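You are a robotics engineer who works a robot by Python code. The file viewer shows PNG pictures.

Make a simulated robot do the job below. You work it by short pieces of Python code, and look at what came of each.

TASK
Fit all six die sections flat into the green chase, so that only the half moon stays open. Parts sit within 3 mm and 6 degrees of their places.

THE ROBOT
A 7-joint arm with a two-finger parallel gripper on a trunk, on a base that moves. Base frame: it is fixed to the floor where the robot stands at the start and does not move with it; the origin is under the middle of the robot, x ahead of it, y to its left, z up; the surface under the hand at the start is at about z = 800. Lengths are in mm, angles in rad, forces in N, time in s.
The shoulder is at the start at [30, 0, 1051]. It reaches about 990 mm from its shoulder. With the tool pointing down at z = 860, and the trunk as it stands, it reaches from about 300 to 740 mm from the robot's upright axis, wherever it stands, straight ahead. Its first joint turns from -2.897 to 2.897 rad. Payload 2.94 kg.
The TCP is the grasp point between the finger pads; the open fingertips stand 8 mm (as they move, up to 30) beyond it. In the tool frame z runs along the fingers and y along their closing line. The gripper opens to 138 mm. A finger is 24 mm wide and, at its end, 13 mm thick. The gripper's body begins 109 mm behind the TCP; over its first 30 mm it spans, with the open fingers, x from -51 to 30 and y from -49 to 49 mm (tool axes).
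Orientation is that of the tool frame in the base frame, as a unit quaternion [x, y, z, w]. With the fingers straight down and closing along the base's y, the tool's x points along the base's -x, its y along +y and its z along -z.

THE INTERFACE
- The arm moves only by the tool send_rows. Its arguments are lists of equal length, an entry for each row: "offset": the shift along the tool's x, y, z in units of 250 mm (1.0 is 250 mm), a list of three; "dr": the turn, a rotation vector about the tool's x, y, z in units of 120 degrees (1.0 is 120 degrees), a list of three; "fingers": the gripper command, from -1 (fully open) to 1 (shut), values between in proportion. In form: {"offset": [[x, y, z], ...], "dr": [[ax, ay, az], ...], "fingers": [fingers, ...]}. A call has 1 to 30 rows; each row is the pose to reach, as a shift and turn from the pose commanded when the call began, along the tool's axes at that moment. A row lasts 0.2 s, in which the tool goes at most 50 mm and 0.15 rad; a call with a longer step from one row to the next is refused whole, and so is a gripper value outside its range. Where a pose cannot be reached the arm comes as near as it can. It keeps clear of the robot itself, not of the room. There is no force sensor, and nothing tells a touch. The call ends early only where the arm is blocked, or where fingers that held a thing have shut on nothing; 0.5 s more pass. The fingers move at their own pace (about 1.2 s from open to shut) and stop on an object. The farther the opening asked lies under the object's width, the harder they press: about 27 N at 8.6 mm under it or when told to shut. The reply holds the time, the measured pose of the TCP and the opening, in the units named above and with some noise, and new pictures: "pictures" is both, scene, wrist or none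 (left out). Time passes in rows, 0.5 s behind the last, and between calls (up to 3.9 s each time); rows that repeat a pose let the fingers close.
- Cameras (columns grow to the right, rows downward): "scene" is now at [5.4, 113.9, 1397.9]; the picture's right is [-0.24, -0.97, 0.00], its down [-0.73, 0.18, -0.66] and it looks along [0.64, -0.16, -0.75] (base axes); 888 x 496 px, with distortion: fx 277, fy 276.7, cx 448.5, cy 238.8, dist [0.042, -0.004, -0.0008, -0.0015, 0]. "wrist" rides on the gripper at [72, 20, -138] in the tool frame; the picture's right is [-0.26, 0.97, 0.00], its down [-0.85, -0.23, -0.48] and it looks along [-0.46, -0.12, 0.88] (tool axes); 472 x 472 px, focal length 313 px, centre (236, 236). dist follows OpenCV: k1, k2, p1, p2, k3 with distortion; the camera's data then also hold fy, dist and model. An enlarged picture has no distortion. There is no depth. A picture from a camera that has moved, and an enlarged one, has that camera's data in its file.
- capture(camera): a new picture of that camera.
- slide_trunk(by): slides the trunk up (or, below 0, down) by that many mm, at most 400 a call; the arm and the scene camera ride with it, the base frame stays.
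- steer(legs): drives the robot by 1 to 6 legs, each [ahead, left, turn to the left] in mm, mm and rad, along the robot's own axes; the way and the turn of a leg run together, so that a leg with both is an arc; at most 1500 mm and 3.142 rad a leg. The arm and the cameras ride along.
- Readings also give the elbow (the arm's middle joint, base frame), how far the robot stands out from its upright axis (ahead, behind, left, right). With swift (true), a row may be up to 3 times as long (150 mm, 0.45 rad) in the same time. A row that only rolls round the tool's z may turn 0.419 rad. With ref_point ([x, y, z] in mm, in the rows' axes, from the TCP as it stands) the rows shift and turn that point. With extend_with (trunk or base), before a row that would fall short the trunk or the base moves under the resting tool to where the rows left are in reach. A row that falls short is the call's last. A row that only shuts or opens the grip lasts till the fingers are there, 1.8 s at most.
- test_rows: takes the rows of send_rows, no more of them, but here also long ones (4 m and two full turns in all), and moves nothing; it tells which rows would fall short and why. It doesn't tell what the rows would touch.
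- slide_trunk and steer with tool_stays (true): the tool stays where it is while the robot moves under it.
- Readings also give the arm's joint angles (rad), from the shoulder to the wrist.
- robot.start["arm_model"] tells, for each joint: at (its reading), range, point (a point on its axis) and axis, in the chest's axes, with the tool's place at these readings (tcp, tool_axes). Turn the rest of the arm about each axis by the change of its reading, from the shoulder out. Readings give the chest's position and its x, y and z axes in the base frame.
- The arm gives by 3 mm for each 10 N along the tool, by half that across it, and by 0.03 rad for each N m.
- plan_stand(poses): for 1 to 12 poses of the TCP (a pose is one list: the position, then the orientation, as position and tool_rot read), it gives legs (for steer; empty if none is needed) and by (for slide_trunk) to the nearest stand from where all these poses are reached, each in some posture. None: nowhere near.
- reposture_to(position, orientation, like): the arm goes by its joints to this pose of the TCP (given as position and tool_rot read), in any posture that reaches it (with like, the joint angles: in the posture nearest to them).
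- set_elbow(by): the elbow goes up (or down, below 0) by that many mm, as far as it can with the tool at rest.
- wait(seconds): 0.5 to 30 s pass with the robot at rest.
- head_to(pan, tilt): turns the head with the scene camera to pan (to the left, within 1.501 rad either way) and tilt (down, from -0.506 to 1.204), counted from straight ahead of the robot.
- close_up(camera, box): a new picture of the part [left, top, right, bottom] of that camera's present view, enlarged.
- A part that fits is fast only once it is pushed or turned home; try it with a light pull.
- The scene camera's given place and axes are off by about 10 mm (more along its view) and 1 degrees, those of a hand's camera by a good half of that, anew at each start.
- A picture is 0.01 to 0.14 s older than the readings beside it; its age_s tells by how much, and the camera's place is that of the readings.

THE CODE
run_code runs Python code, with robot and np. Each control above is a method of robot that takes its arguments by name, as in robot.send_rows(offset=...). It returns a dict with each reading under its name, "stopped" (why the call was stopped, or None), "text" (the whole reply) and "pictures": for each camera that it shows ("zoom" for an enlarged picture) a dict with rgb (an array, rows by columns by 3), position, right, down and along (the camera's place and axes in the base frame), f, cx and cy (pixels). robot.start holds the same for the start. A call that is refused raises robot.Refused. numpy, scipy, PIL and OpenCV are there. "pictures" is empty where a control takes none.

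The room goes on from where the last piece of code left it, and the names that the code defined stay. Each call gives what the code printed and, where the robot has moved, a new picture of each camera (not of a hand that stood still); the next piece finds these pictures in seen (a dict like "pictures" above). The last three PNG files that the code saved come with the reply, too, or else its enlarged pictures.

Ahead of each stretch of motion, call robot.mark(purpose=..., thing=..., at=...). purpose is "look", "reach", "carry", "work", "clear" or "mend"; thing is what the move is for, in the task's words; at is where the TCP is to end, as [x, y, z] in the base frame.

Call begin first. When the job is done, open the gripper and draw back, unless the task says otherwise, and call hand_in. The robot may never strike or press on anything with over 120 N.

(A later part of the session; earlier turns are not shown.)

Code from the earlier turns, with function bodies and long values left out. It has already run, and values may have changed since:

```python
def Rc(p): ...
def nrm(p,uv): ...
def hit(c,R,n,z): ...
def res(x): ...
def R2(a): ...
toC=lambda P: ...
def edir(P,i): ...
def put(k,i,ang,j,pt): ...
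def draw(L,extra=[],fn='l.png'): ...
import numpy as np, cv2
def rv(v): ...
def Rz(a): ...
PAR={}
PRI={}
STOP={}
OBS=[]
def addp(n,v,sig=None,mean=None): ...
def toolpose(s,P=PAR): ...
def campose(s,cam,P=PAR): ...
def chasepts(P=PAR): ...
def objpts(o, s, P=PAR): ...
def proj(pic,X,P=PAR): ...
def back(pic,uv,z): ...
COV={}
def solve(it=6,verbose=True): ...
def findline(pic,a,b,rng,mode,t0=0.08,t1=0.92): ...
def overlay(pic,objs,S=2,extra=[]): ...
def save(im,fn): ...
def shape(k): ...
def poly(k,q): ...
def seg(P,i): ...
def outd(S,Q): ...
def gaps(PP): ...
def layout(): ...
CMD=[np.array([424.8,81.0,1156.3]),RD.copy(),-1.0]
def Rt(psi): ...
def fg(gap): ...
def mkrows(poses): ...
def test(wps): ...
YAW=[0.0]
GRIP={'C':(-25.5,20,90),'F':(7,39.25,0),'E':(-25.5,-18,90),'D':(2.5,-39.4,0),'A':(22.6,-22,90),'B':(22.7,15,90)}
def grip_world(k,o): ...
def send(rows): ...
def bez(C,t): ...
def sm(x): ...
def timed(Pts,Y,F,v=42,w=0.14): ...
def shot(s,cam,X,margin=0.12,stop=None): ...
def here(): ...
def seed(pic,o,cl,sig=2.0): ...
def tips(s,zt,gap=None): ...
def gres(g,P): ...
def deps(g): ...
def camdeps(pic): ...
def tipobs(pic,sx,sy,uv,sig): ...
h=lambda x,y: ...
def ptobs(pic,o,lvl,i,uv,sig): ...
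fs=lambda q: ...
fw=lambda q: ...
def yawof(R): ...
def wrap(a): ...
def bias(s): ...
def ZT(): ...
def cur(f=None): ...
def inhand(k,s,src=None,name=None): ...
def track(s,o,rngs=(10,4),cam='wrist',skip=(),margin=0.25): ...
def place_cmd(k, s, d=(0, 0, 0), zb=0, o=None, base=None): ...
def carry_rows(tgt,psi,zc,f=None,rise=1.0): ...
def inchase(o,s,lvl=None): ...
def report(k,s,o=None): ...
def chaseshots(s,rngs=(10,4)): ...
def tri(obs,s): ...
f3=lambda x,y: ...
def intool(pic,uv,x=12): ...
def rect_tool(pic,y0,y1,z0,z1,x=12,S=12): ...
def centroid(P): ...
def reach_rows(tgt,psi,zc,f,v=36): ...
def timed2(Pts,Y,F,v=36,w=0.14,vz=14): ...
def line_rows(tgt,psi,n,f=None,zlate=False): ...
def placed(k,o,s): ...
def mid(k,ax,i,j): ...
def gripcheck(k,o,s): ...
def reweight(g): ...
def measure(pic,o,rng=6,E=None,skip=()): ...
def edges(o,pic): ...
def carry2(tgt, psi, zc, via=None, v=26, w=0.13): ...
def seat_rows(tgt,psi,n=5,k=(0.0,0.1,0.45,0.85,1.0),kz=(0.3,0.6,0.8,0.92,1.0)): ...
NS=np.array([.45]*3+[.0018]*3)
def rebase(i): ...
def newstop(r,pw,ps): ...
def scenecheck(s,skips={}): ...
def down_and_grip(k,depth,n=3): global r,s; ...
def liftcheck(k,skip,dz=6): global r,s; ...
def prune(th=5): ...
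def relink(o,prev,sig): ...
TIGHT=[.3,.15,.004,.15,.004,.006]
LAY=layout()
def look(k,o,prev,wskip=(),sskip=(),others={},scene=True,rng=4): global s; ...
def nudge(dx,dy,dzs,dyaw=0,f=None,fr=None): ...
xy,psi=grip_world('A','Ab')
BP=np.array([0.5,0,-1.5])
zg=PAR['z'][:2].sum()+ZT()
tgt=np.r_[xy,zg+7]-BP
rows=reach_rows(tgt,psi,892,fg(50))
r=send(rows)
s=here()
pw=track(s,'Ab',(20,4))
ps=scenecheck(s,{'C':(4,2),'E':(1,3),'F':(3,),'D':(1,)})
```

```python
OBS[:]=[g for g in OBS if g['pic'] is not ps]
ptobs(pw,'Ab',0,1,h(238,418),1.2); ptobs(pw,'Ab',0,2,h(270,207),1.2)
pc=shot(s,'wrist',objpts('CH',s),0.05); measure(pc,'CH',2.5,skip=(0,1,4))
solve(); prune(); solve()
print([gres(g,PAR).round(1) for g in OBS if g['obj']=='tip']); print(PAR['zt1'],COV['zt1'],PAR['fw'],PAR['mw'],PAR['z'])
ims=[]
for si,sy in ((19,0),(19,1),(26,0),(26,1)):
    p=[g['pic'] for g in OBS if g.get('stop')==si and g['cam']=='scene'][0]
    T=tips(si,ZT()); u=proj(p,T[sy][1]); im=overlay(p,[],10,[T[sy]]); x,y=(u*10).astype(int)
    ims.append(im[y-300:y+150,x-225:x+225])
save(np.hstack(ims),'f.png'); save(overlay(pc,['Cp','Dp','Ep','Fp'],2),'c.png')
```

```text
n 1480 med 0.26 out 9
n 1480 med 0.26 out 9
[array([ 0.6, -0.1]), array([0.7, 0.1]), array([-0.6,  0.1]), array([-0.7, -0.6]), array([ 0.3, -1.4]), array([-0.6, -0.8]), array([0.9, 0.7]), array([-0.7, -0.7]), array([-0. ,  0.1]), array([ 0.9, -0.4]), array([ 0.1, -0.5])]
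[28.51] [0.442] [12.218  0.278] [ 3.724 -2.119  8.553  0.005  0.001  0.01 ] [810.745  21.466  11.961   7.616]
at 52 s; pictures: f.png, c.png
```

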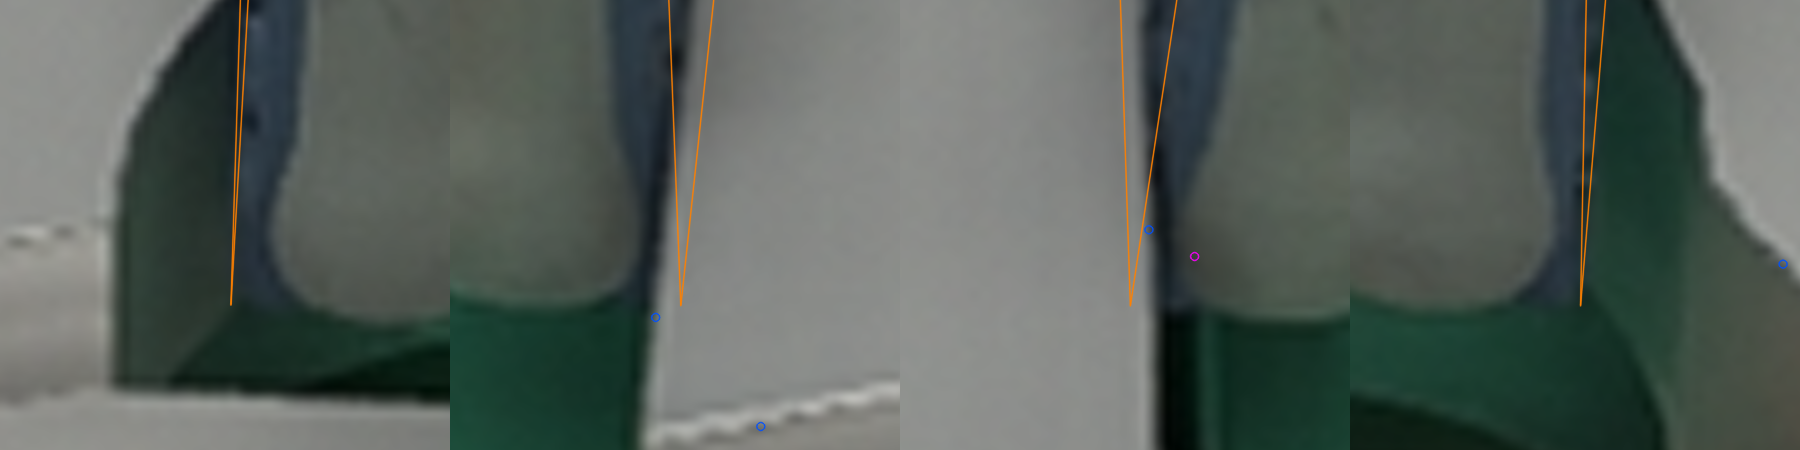

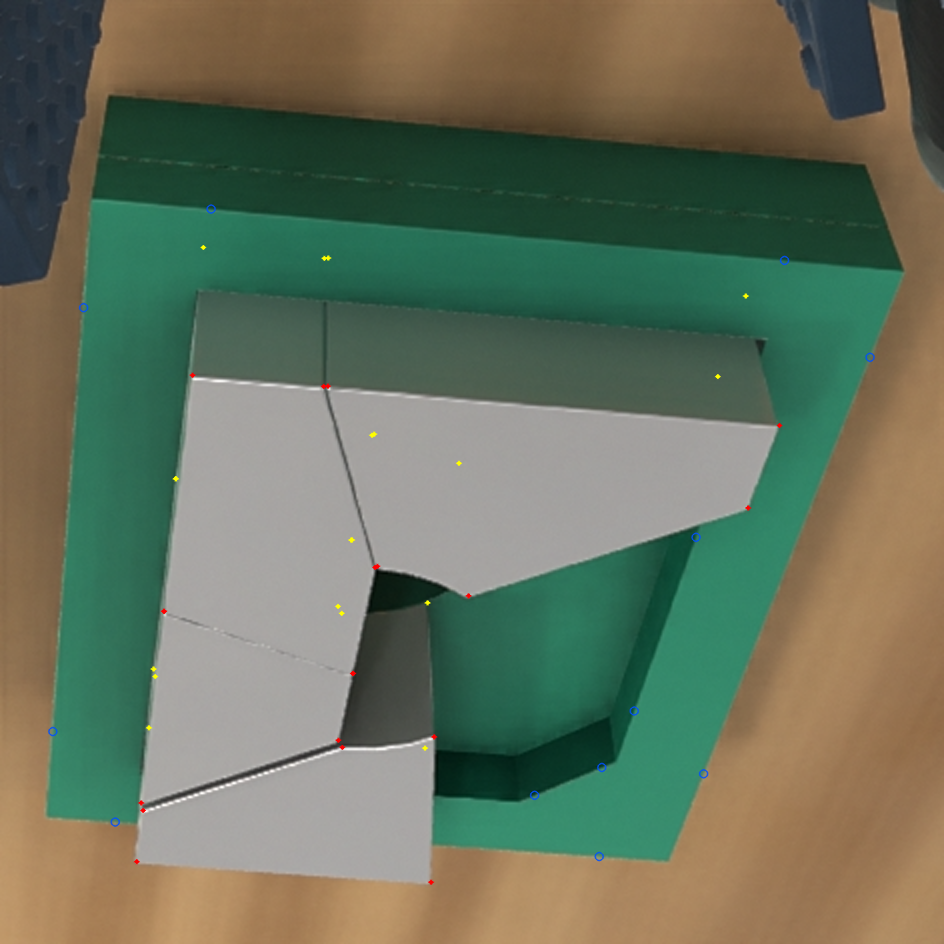

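```python
LAY=layout(); GRIP['A']=(mid('A',0,[3,4],[1]),-22,-90)
def down(k,depth):
    global s,r
    d,dy,dep=gripcheck(k,k+'b',s)
    c=np.array(cur()); e=c.copy(); e[:2]+=d; e[2]-=depth-dep; e[3]+=dy
    rows=[(*e[:2],c[2]+(e[2]-c[2])*a,e[3],c[4]) for a in (0.4,0.8,1.0)]
    robot.mark(purpose='reach',thing='die section',at=e[:3].tolist())
    r=send(rows); s=here(); p1=track(s,k+'b',(12,4))
    pc=shot(s,'wrist',objpts('CH',s),0.05)
    if pc: measure(pc,'CH',3,skip=(0,1,4)); solve()
    gripcheck(k,k+'b',s); return p1
p1=down('A',4.8); print(PAR['n%d'%s],COV['n%d'%s])
save(overlay(p1,['Ab'],2,tips(s,ZT())),'w.png')
```

```text
gaps [0.591 0.642] 0.05161168556660567
need (along pad, closing) [-0.812  0.801] yaw deg -0.26 depth -7.04 axis [-0.002 -0.003 -1.   ]
rows 3 stopped None t 52.8 pos [467.0, 167.4, 856.1] err [ 0.525 -1.526 -1.664] rot err [-0.004  0.001 -0.002] gap 49.6 j [-0.571, 0.497, -0.25, 1.878, 0.164, 0.787, 1.7] chest [-0.4, 0.3, 1051.7]
stop 30 cam-derived err [ 0.525 -1.526 -1.664] [-3.1  1.7 -0.3]
Ab wrist edges 6 [467.845 157.572   0.108]
n 1504 med 0.26 out 9
need (along pad, closing) [-0.394  0.555] yaw deg 0.26 depth 5.0 axis [-0.002 -0.003 -1.   ]
[-0.699  0.179 -0.111  0.     0.    -0.   ] [0.224 0.231 0.222 0.001 0.001 0.001]
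at 53 s; pictures: scene, wrist, w.png
```

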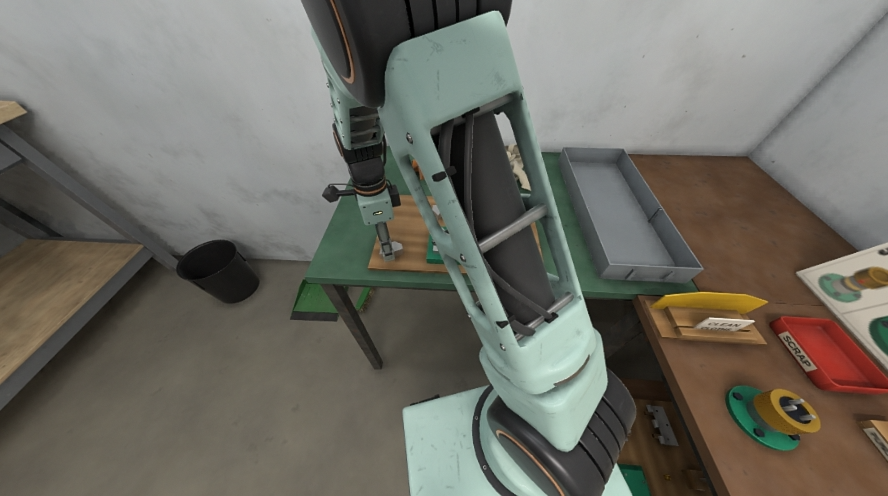

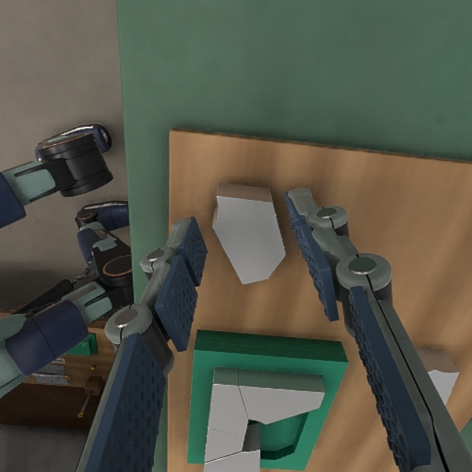

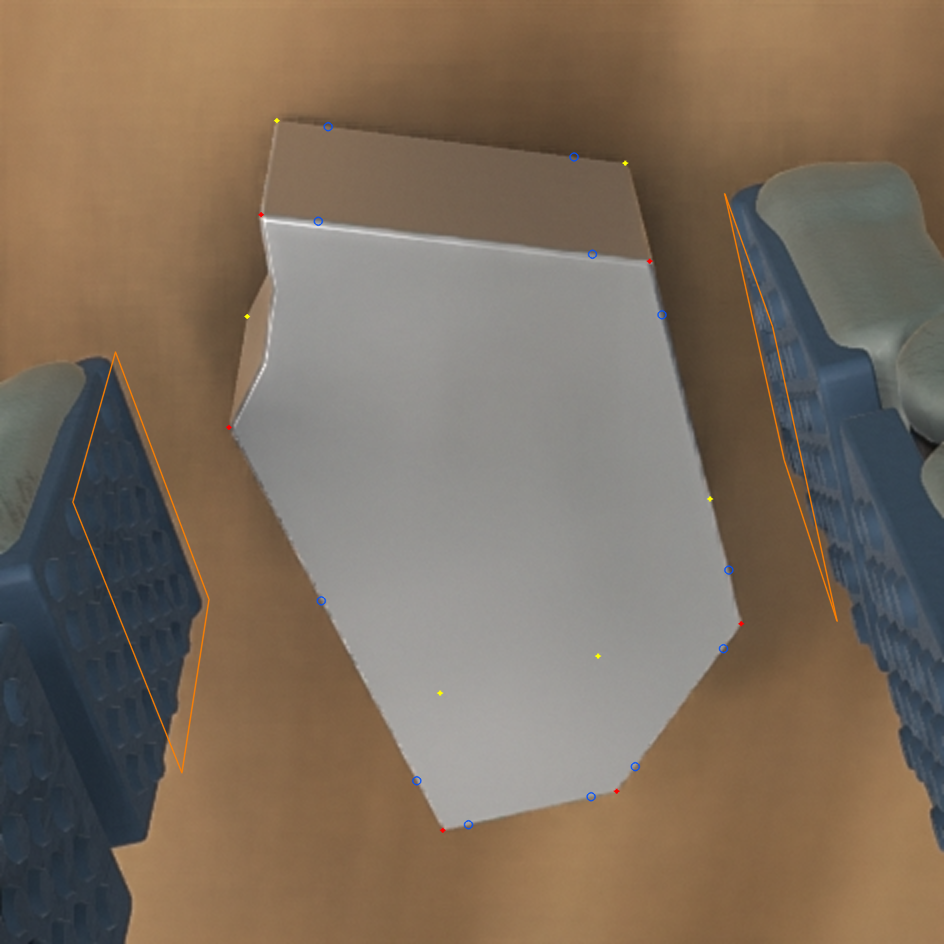

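```python
def grip(k):
    global s,r
    robot.mark(purpose='reach',thing='die section',at=CMD[0].tolist())
    r=send([cur(1.0)]); s1=s; s=here()
    PRI['n%d'%s]=(np.r_[toolpose(s1)[0]-STOP[s]['tool'][0],PAR['n%d'%s1][3:]],NS); PAR['n%d'%s]=PRI['n%d'%s][0].copy()
    inhand(k,s,k+'b',k+'h1'); PRI[k+'h1']=(PRI[k+'h1'][0],np.array([3,3,.2,.25,.003,.003])); print(PAR[k+'h1'])
grip('A')
pa=track(s,'Ah1',(14,4),skip=(3,))
if abs(r['finger_gap']-35.3)<1.5:
    pb=liftcheck('A',(3,),5)
    save(np.hstack([overlay(pa,['Ah1'],2),overlay(pb,['Ah2'],2)]),'w.png')
```

```text
rows 1 stopped None t 53.6 pos [467.1, 167.5, 856.2] err [ 0.625 -1.426 -1.564] rot err [-0.004  0.001 -0.002] gap 35.1 j [-0.571, 0.499, -0.25, 1.878, 0.164, 0.789, 1.7] chest [-0.4, 0.3, 1051.7]
stop 31 cam-derived err [ 0.625 -1.426 -1.564] [-3.1  1.9 -0.2]
[ 10.057   0.567   1.576 -23.8     0.002   0.002]
Ah1 wrist edges 5 [ 10.044  -0.087   1.576 -23.808   0.002   0.002]
rows 2 stopped None t 54.4 pos [466.1, 168.8, 860.0] err [-0.375 -0.126 -2.764] rot err [-0.001  0.001 -0.   ] gap 35.1 j [-0.571, 0.492, -0.251, 1.873, 0.162, 0.799, 1.7] chest [-0.2, 0.4, 1051.6]
stop 32 cam-derived err [-0.375 -0.126 -2.764] [-2.3  1.9  0.7]
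Ah2 wrist edges 5 [ 10.041  -0.095   1.576 -23.816   0.005   0.001]
at 54 s; pictures: scene, wrist, w.png
```

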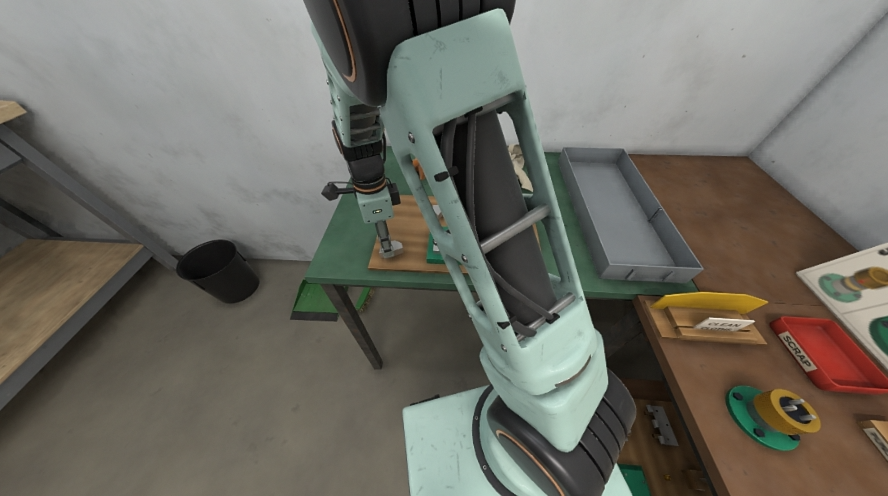

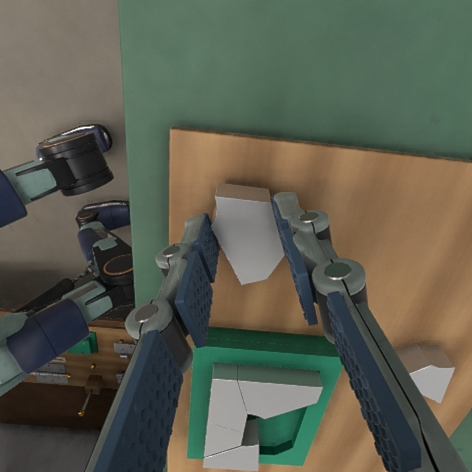

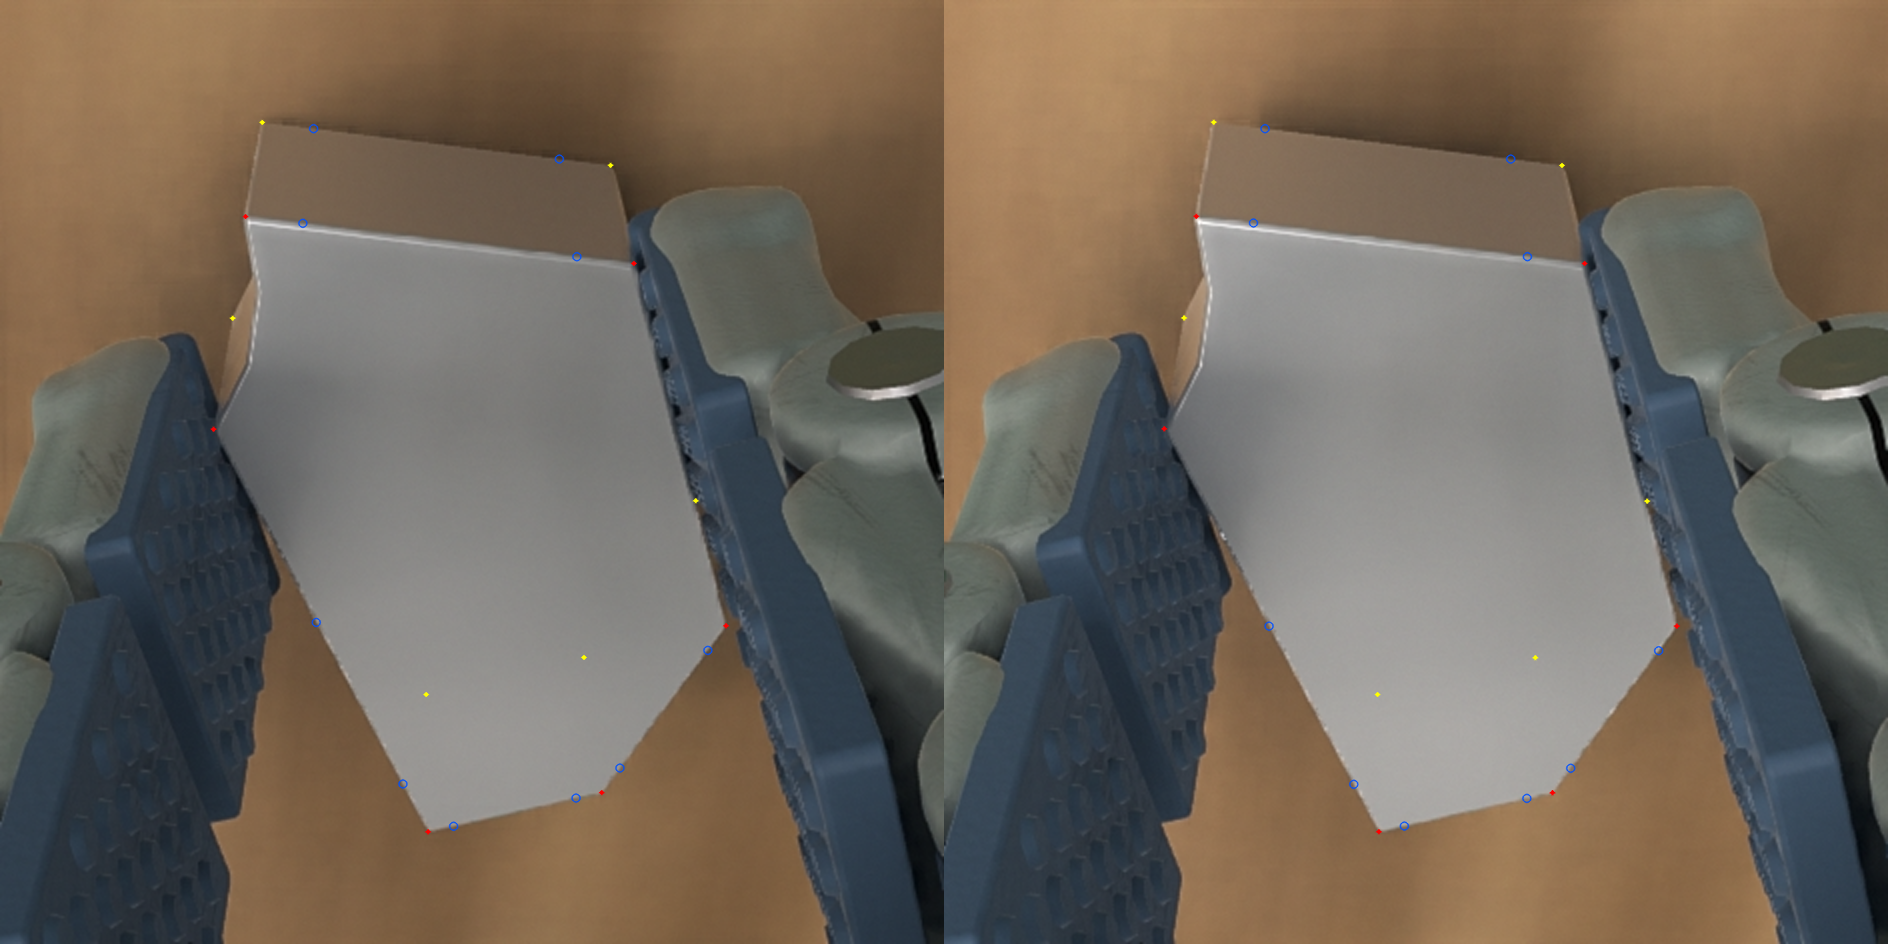

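```python
relink('Ah2','Ah1',TIGHT); solve()
tgt,psi=place_cmd('A',s,(3.5,8,0),11.5,'Ah2'); psi=YAW[0]+wrap(psi-YAW[0]); print(tgt,np.degrees(psi))
rows=carry2(tgt,psi,898,v=24); print(np.array(rows)[:,:4].round(2))
robot.mark(purpose='carry',thing='die section',at=tgt.tolist())
r=send(rows)
if not r['stopped']: _=look('A','Ah3','Ah2',wskip=(3,),others={'Cp':(2,4),'Ep':(1,3),'Fp':(3,)})
```

```text
n 1530 med 0.25 out 9
[469.317 -31.896 882.229] -106.28712065135201
[[466.48 168.93 868.38  -1.47]
 [466.48 168.93 879.6   -1.47]
 [466.49 168.16 890.8   -1.47]
 [466.71 152.14 897.65  -1.5 ]
 [467.03 129.74 898.    -1.55]
 [467.35 107.29 898.    -1.59]
 [467.67  84.84 898.    -1.64]
 [467.98  62.4  898.    -1.68]
 [468.3   39.95 898.    -1.73]
 [468.62  17.5  898.    -1.77]
 [468.94  -4.95 898.    -1.82]
 [469.23 -25.95 895.01  -1.86]
 [469.31 -31.72 886.72  -1.86]
 [469.32 -31.9  882.23  -1.86]]
rows 14 stopped None t 57.4 pos [469.4, -32.3, 882.6] err [ 0.083 -0.404  0.371] rot err [-0.    -0.003  0.003] gap 35.1 j [-0.276, 0.407, -0.417, 1.965, 0.222, 0.812, 1.587] chest [-0.2, 0.3, 1051.7]
stop 33 cam-derived err [ 0.083 -0.404  0.371] [-0.5 -2.8  4.2]
edges 5 4 resid [array([ 0.3, -0.4, -0.1, -0.5, -0.4, -0.4, -0.5, -0.6,  0. , -0.2]), array([-5.1, -2.6, -0.5, -0.6, -0. ,  0. ,  0. ,  0.2])] pruned 4
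n 1596 med 0.27 out 9
[ 10.13   -0.114   1.575 -23.866   0.002   0.001] [ 10.119  -0.14    1.575 -23.881   0.002  -0.   ] n [-0.613 -0.423 -1.121 -0.     0.001 -0.   ]
{'A-wall2': [-2.87, -3.07], 'A-wall3': [3.18, 3.15], 'A-wall4': [7.75, 7.71], 'AD': [5.33, 5.32]} bottom over floor [13.2 13.2 13.2 13.3 13.3 13.3]
at 57 s; pictures: scene, wrist, w.png, s.png
```

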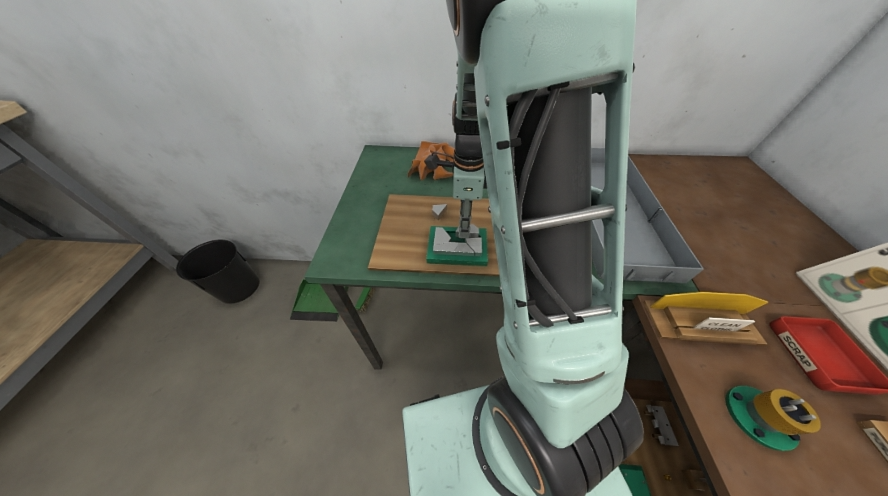

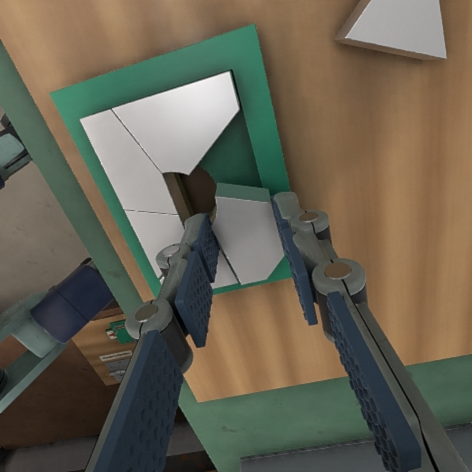

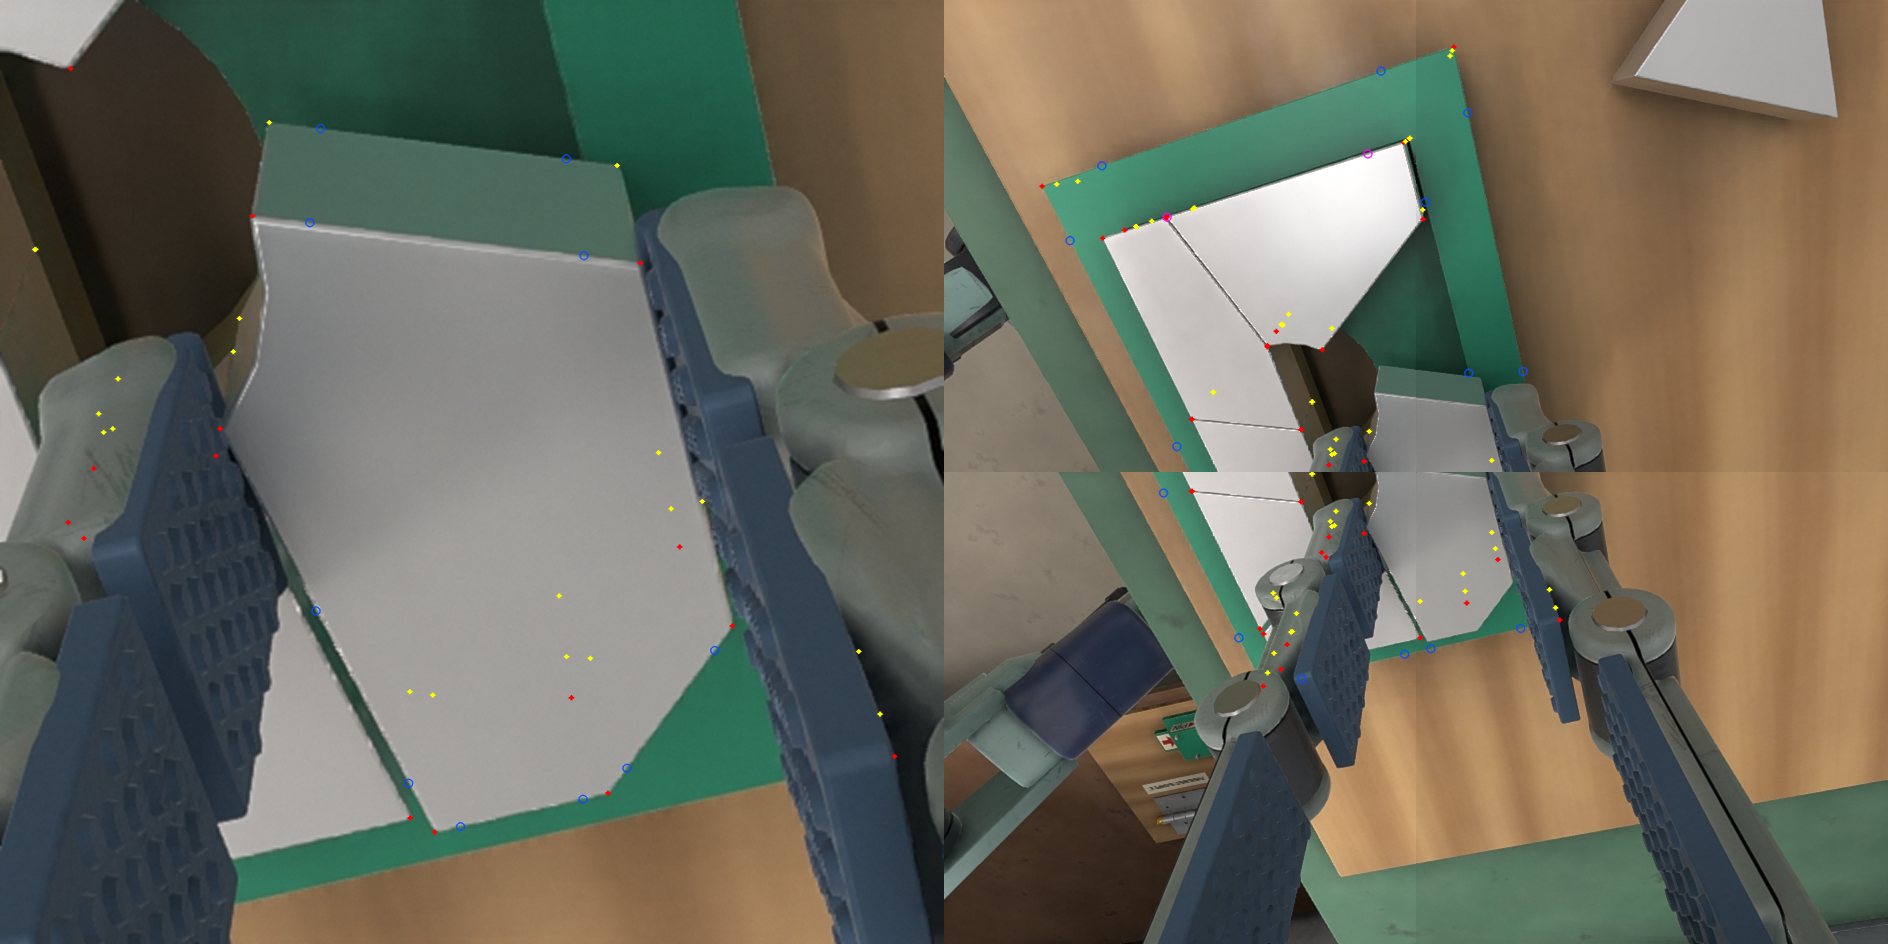

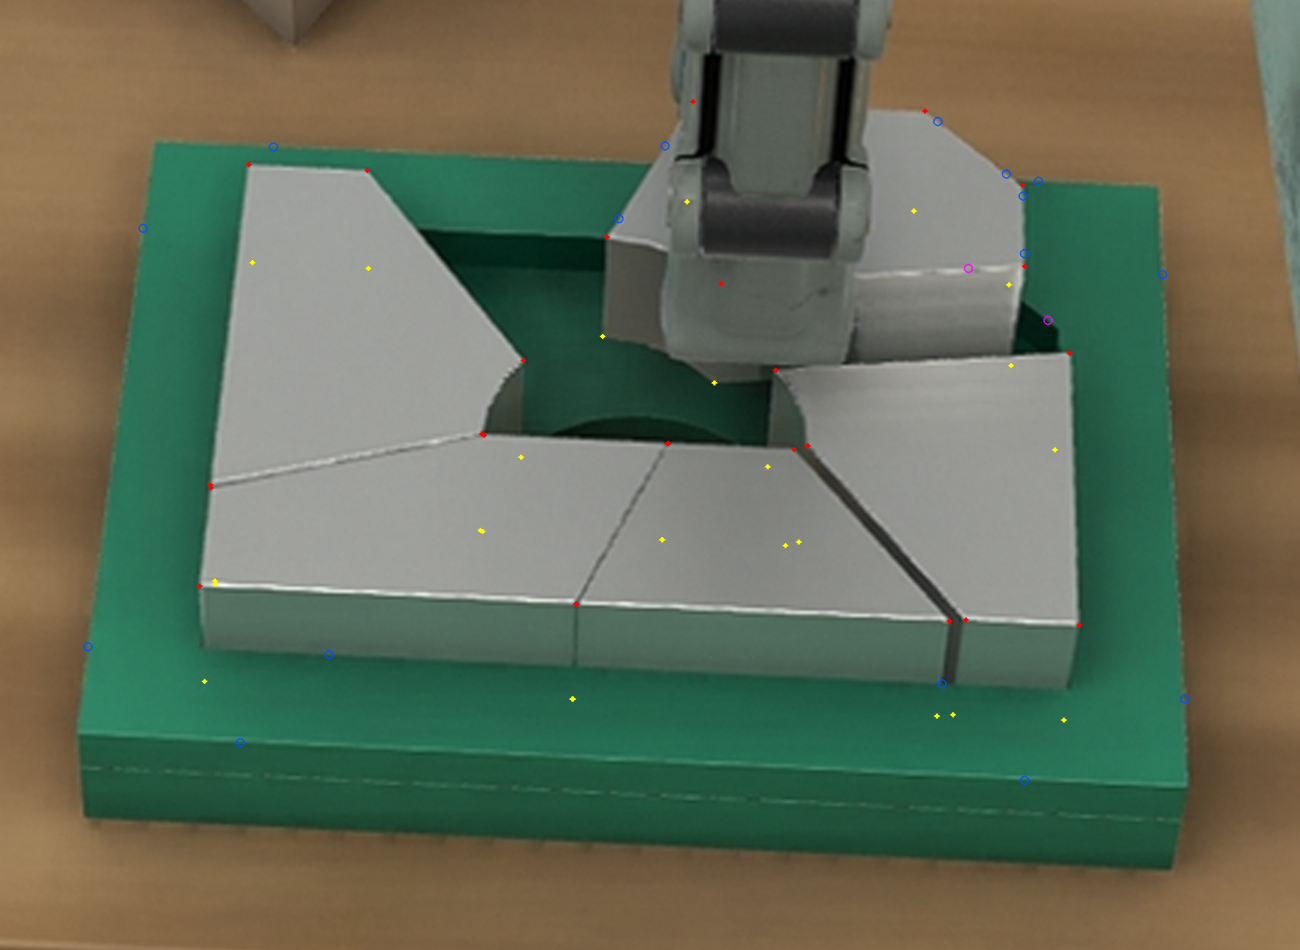

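```python
pb,ps=_
measure(ps,'Dp',2.5,skip=(3,)); measure(pb,'Dp',4,skip=(0,1)); pB=shot(s,'wrist',objpts('Bb',s),0.2); measure(pB,'Bb',5); solve(); report('D',s,'Dp'); report('A',s,'Ah3')
rows=nudge(-4.5,0,[-1.2,-2.8,-4.0],-0.003,fr=[0.45,0.9,1])
robot.mark(purpose='carry',thing='die section',at=list(rows[-1][:3]))
r=send(rows)
_=look('A','Ah4','Ah3',wskip=(3,0),sskip=(0,),others={'Cp':(2,4),'Ep':(1,3),'Fp':(3,)})
```

```text
n 1614 med 0.25 out 11
{'D-wall0': [0.49, 0.59], 'D-wall4': [0.02, 0.23], 'ED': [1.91, 2.11]} bottom over floor [0. 0. 0. 0. 0.]
{'A-wall2': [-2.83, -3.01], 'A-wall3': [3.21, 3.19], 'A-wall4': [7.76, 7.73], 'AD': [5.11, 5.33]} bottom over floor [13.3 13.2 13.3 13.4 13.4 13.4]
rows 3 stopped None t 58.3 pos [465.9, -31.6, 876.5] err [ 0.907 -0.947 -1.729] rot err [-0.    -0.003  0.006] gap 35.1 j [-0.278, 0.407, -0.415, 1.981, 0.225, 0.794, 1.585] chest [-0.2, 0.3, 1051.7]
stop 34 cam-derived err [ 0.907 -0.947 -1.729] [-0.3 -3.7  6.8]
edges 4 3 resid [array([-0.1, -0.2, -0.2, -0.1, -0.3, -0.2, -0.2, -0.2]), array([ 0.1, -0.2,  0.6,  0.6, -0.3, -0.5])] pruned 2
n 1680 med 0.27 out 9
[ 10.137  -0.137   1.575 -23.873   0.002  -0.   ] [ 10.161  -0.125   1.575 -23.905   0.002  -0.001] n [-0.122 -0.05   0.404 -0.     0.002  0.001]
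{'A-wall2': [0.34, 0.13], 'A-wall3': [5.56, 5.51], 'A-wall4': [7.89, 7.84], 'AD': [1.99, 2.26]} bottom over floor [8.6 8.6 8.6 8.7 8.7 8.7]
at 58 s; pictures: scene, wrist, w.png, s.png
```

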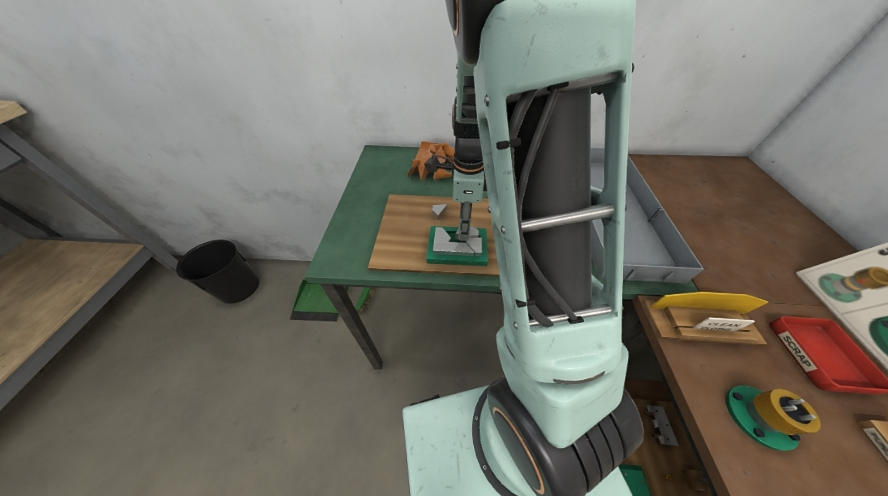

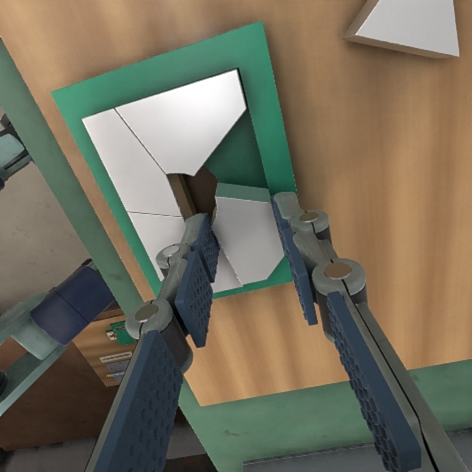

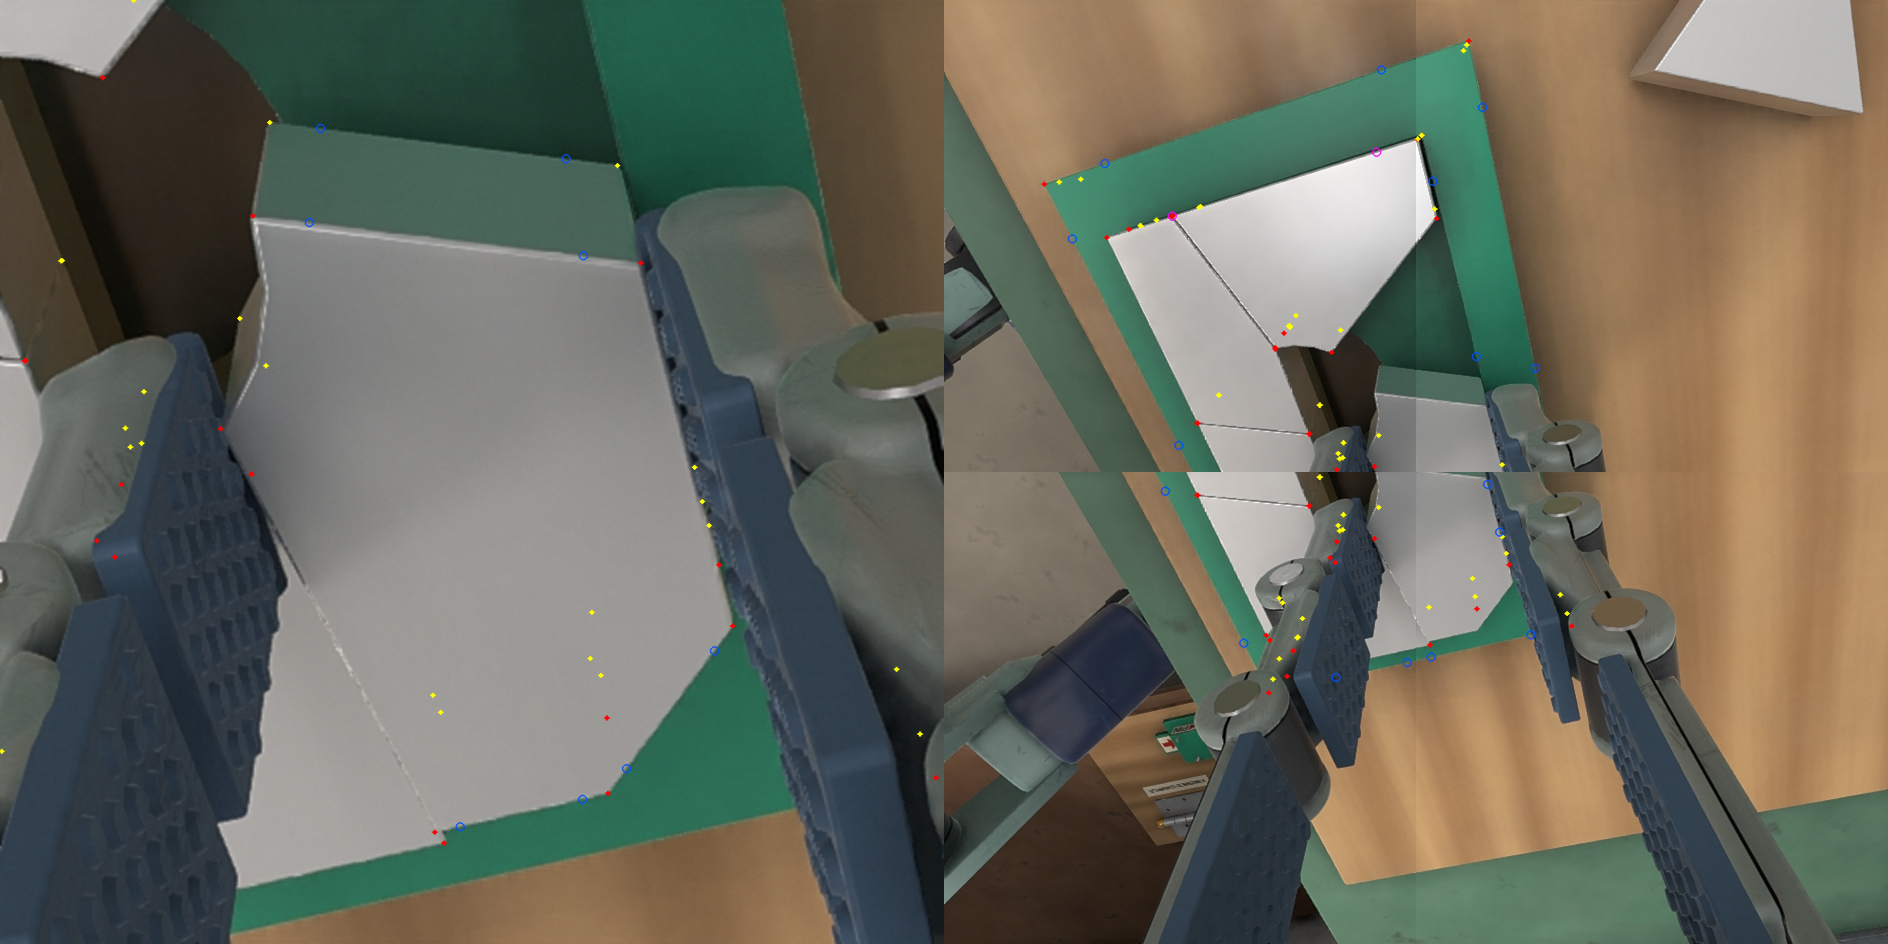

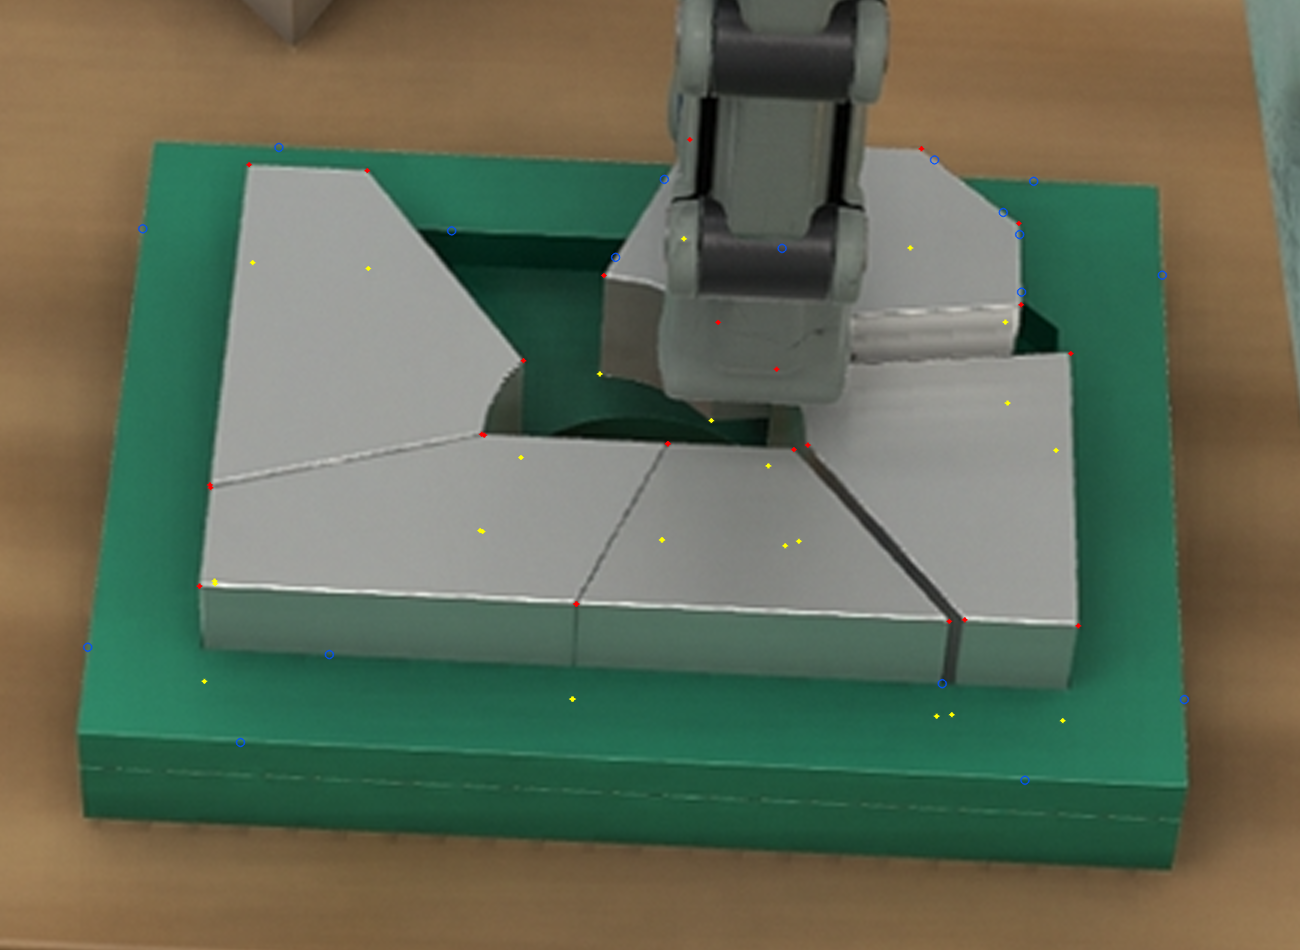

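```python
def steps(L,f=None):
    c=np.array(cur(f)); M=R2(PAR['CH'][2])
    return [(*(c[:2]+M@np.array(q[:2])),c[2]+q[2],c[3]+q[3],c[4]) for q in L]
rows=steps([(-0.8,0,0,-0.003),(-0.8,-0.5,-1.3,-0.005),(-0.7,-2.5,-2.5,-0.005),(-0.55,-5.5,-2.5,-0.005),(-0.4,-7.5,-2.5,-0.005)])
robot.mark(purpose='carry',thing='die section',at=list(rows[-1][:3]))
r=send(rows)
_=look('A','Ah5','Ah4',wskip=(3,0),sskip=(0,),others={'Cp':(2,4),'Ep':(1,3),'Fp':(3,)})
```

```text
rows 5 stopped None t 59.6 pos [464.8, -38.8, 875.2] err [ 2.265 -1.05  -0.529] rot err [ 0.001 -0.004  0.003] gap 35.1 j [-0.262, 0.408, -0.419, 1.988, 0.23, 0.787, 1.571] chest [-0.3, 0.3, 1051.7]
stop 35 cam-derived err [ 2.265 -1.05  -0.529] [ 0.8 -4.1  2.8]
edges 4 3 resid [array([-0. , -0.1, -0.3, -0.2, -0.3, -0.2, -0.2, -0.2]), array([-0. ,  0.2,  0.6,  0.8, -0.1, -0.2])] pruned 3
n 1744 med 0.27 out 9
[ 10.213  -0.147   1.575 -23.928   0.001  -0.   ] [ 10.225  -0.149   1.574 -23.961   0.001  -0.   ] n [-0.922 -0.058 -0.433  0.     0.003  0.001]
{'A-wall2': [0.19, 0.32], 'A-wall3': [0.29, 0.45], 'A-wall4': [0.39, 0.49], 'AD': [1.11, 0.94]} bottom over floor [6.4 6.4 6.4 6.5 6.4 6.4]
at 60 s; pictures: scene, wrist, w.png, s.png
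```

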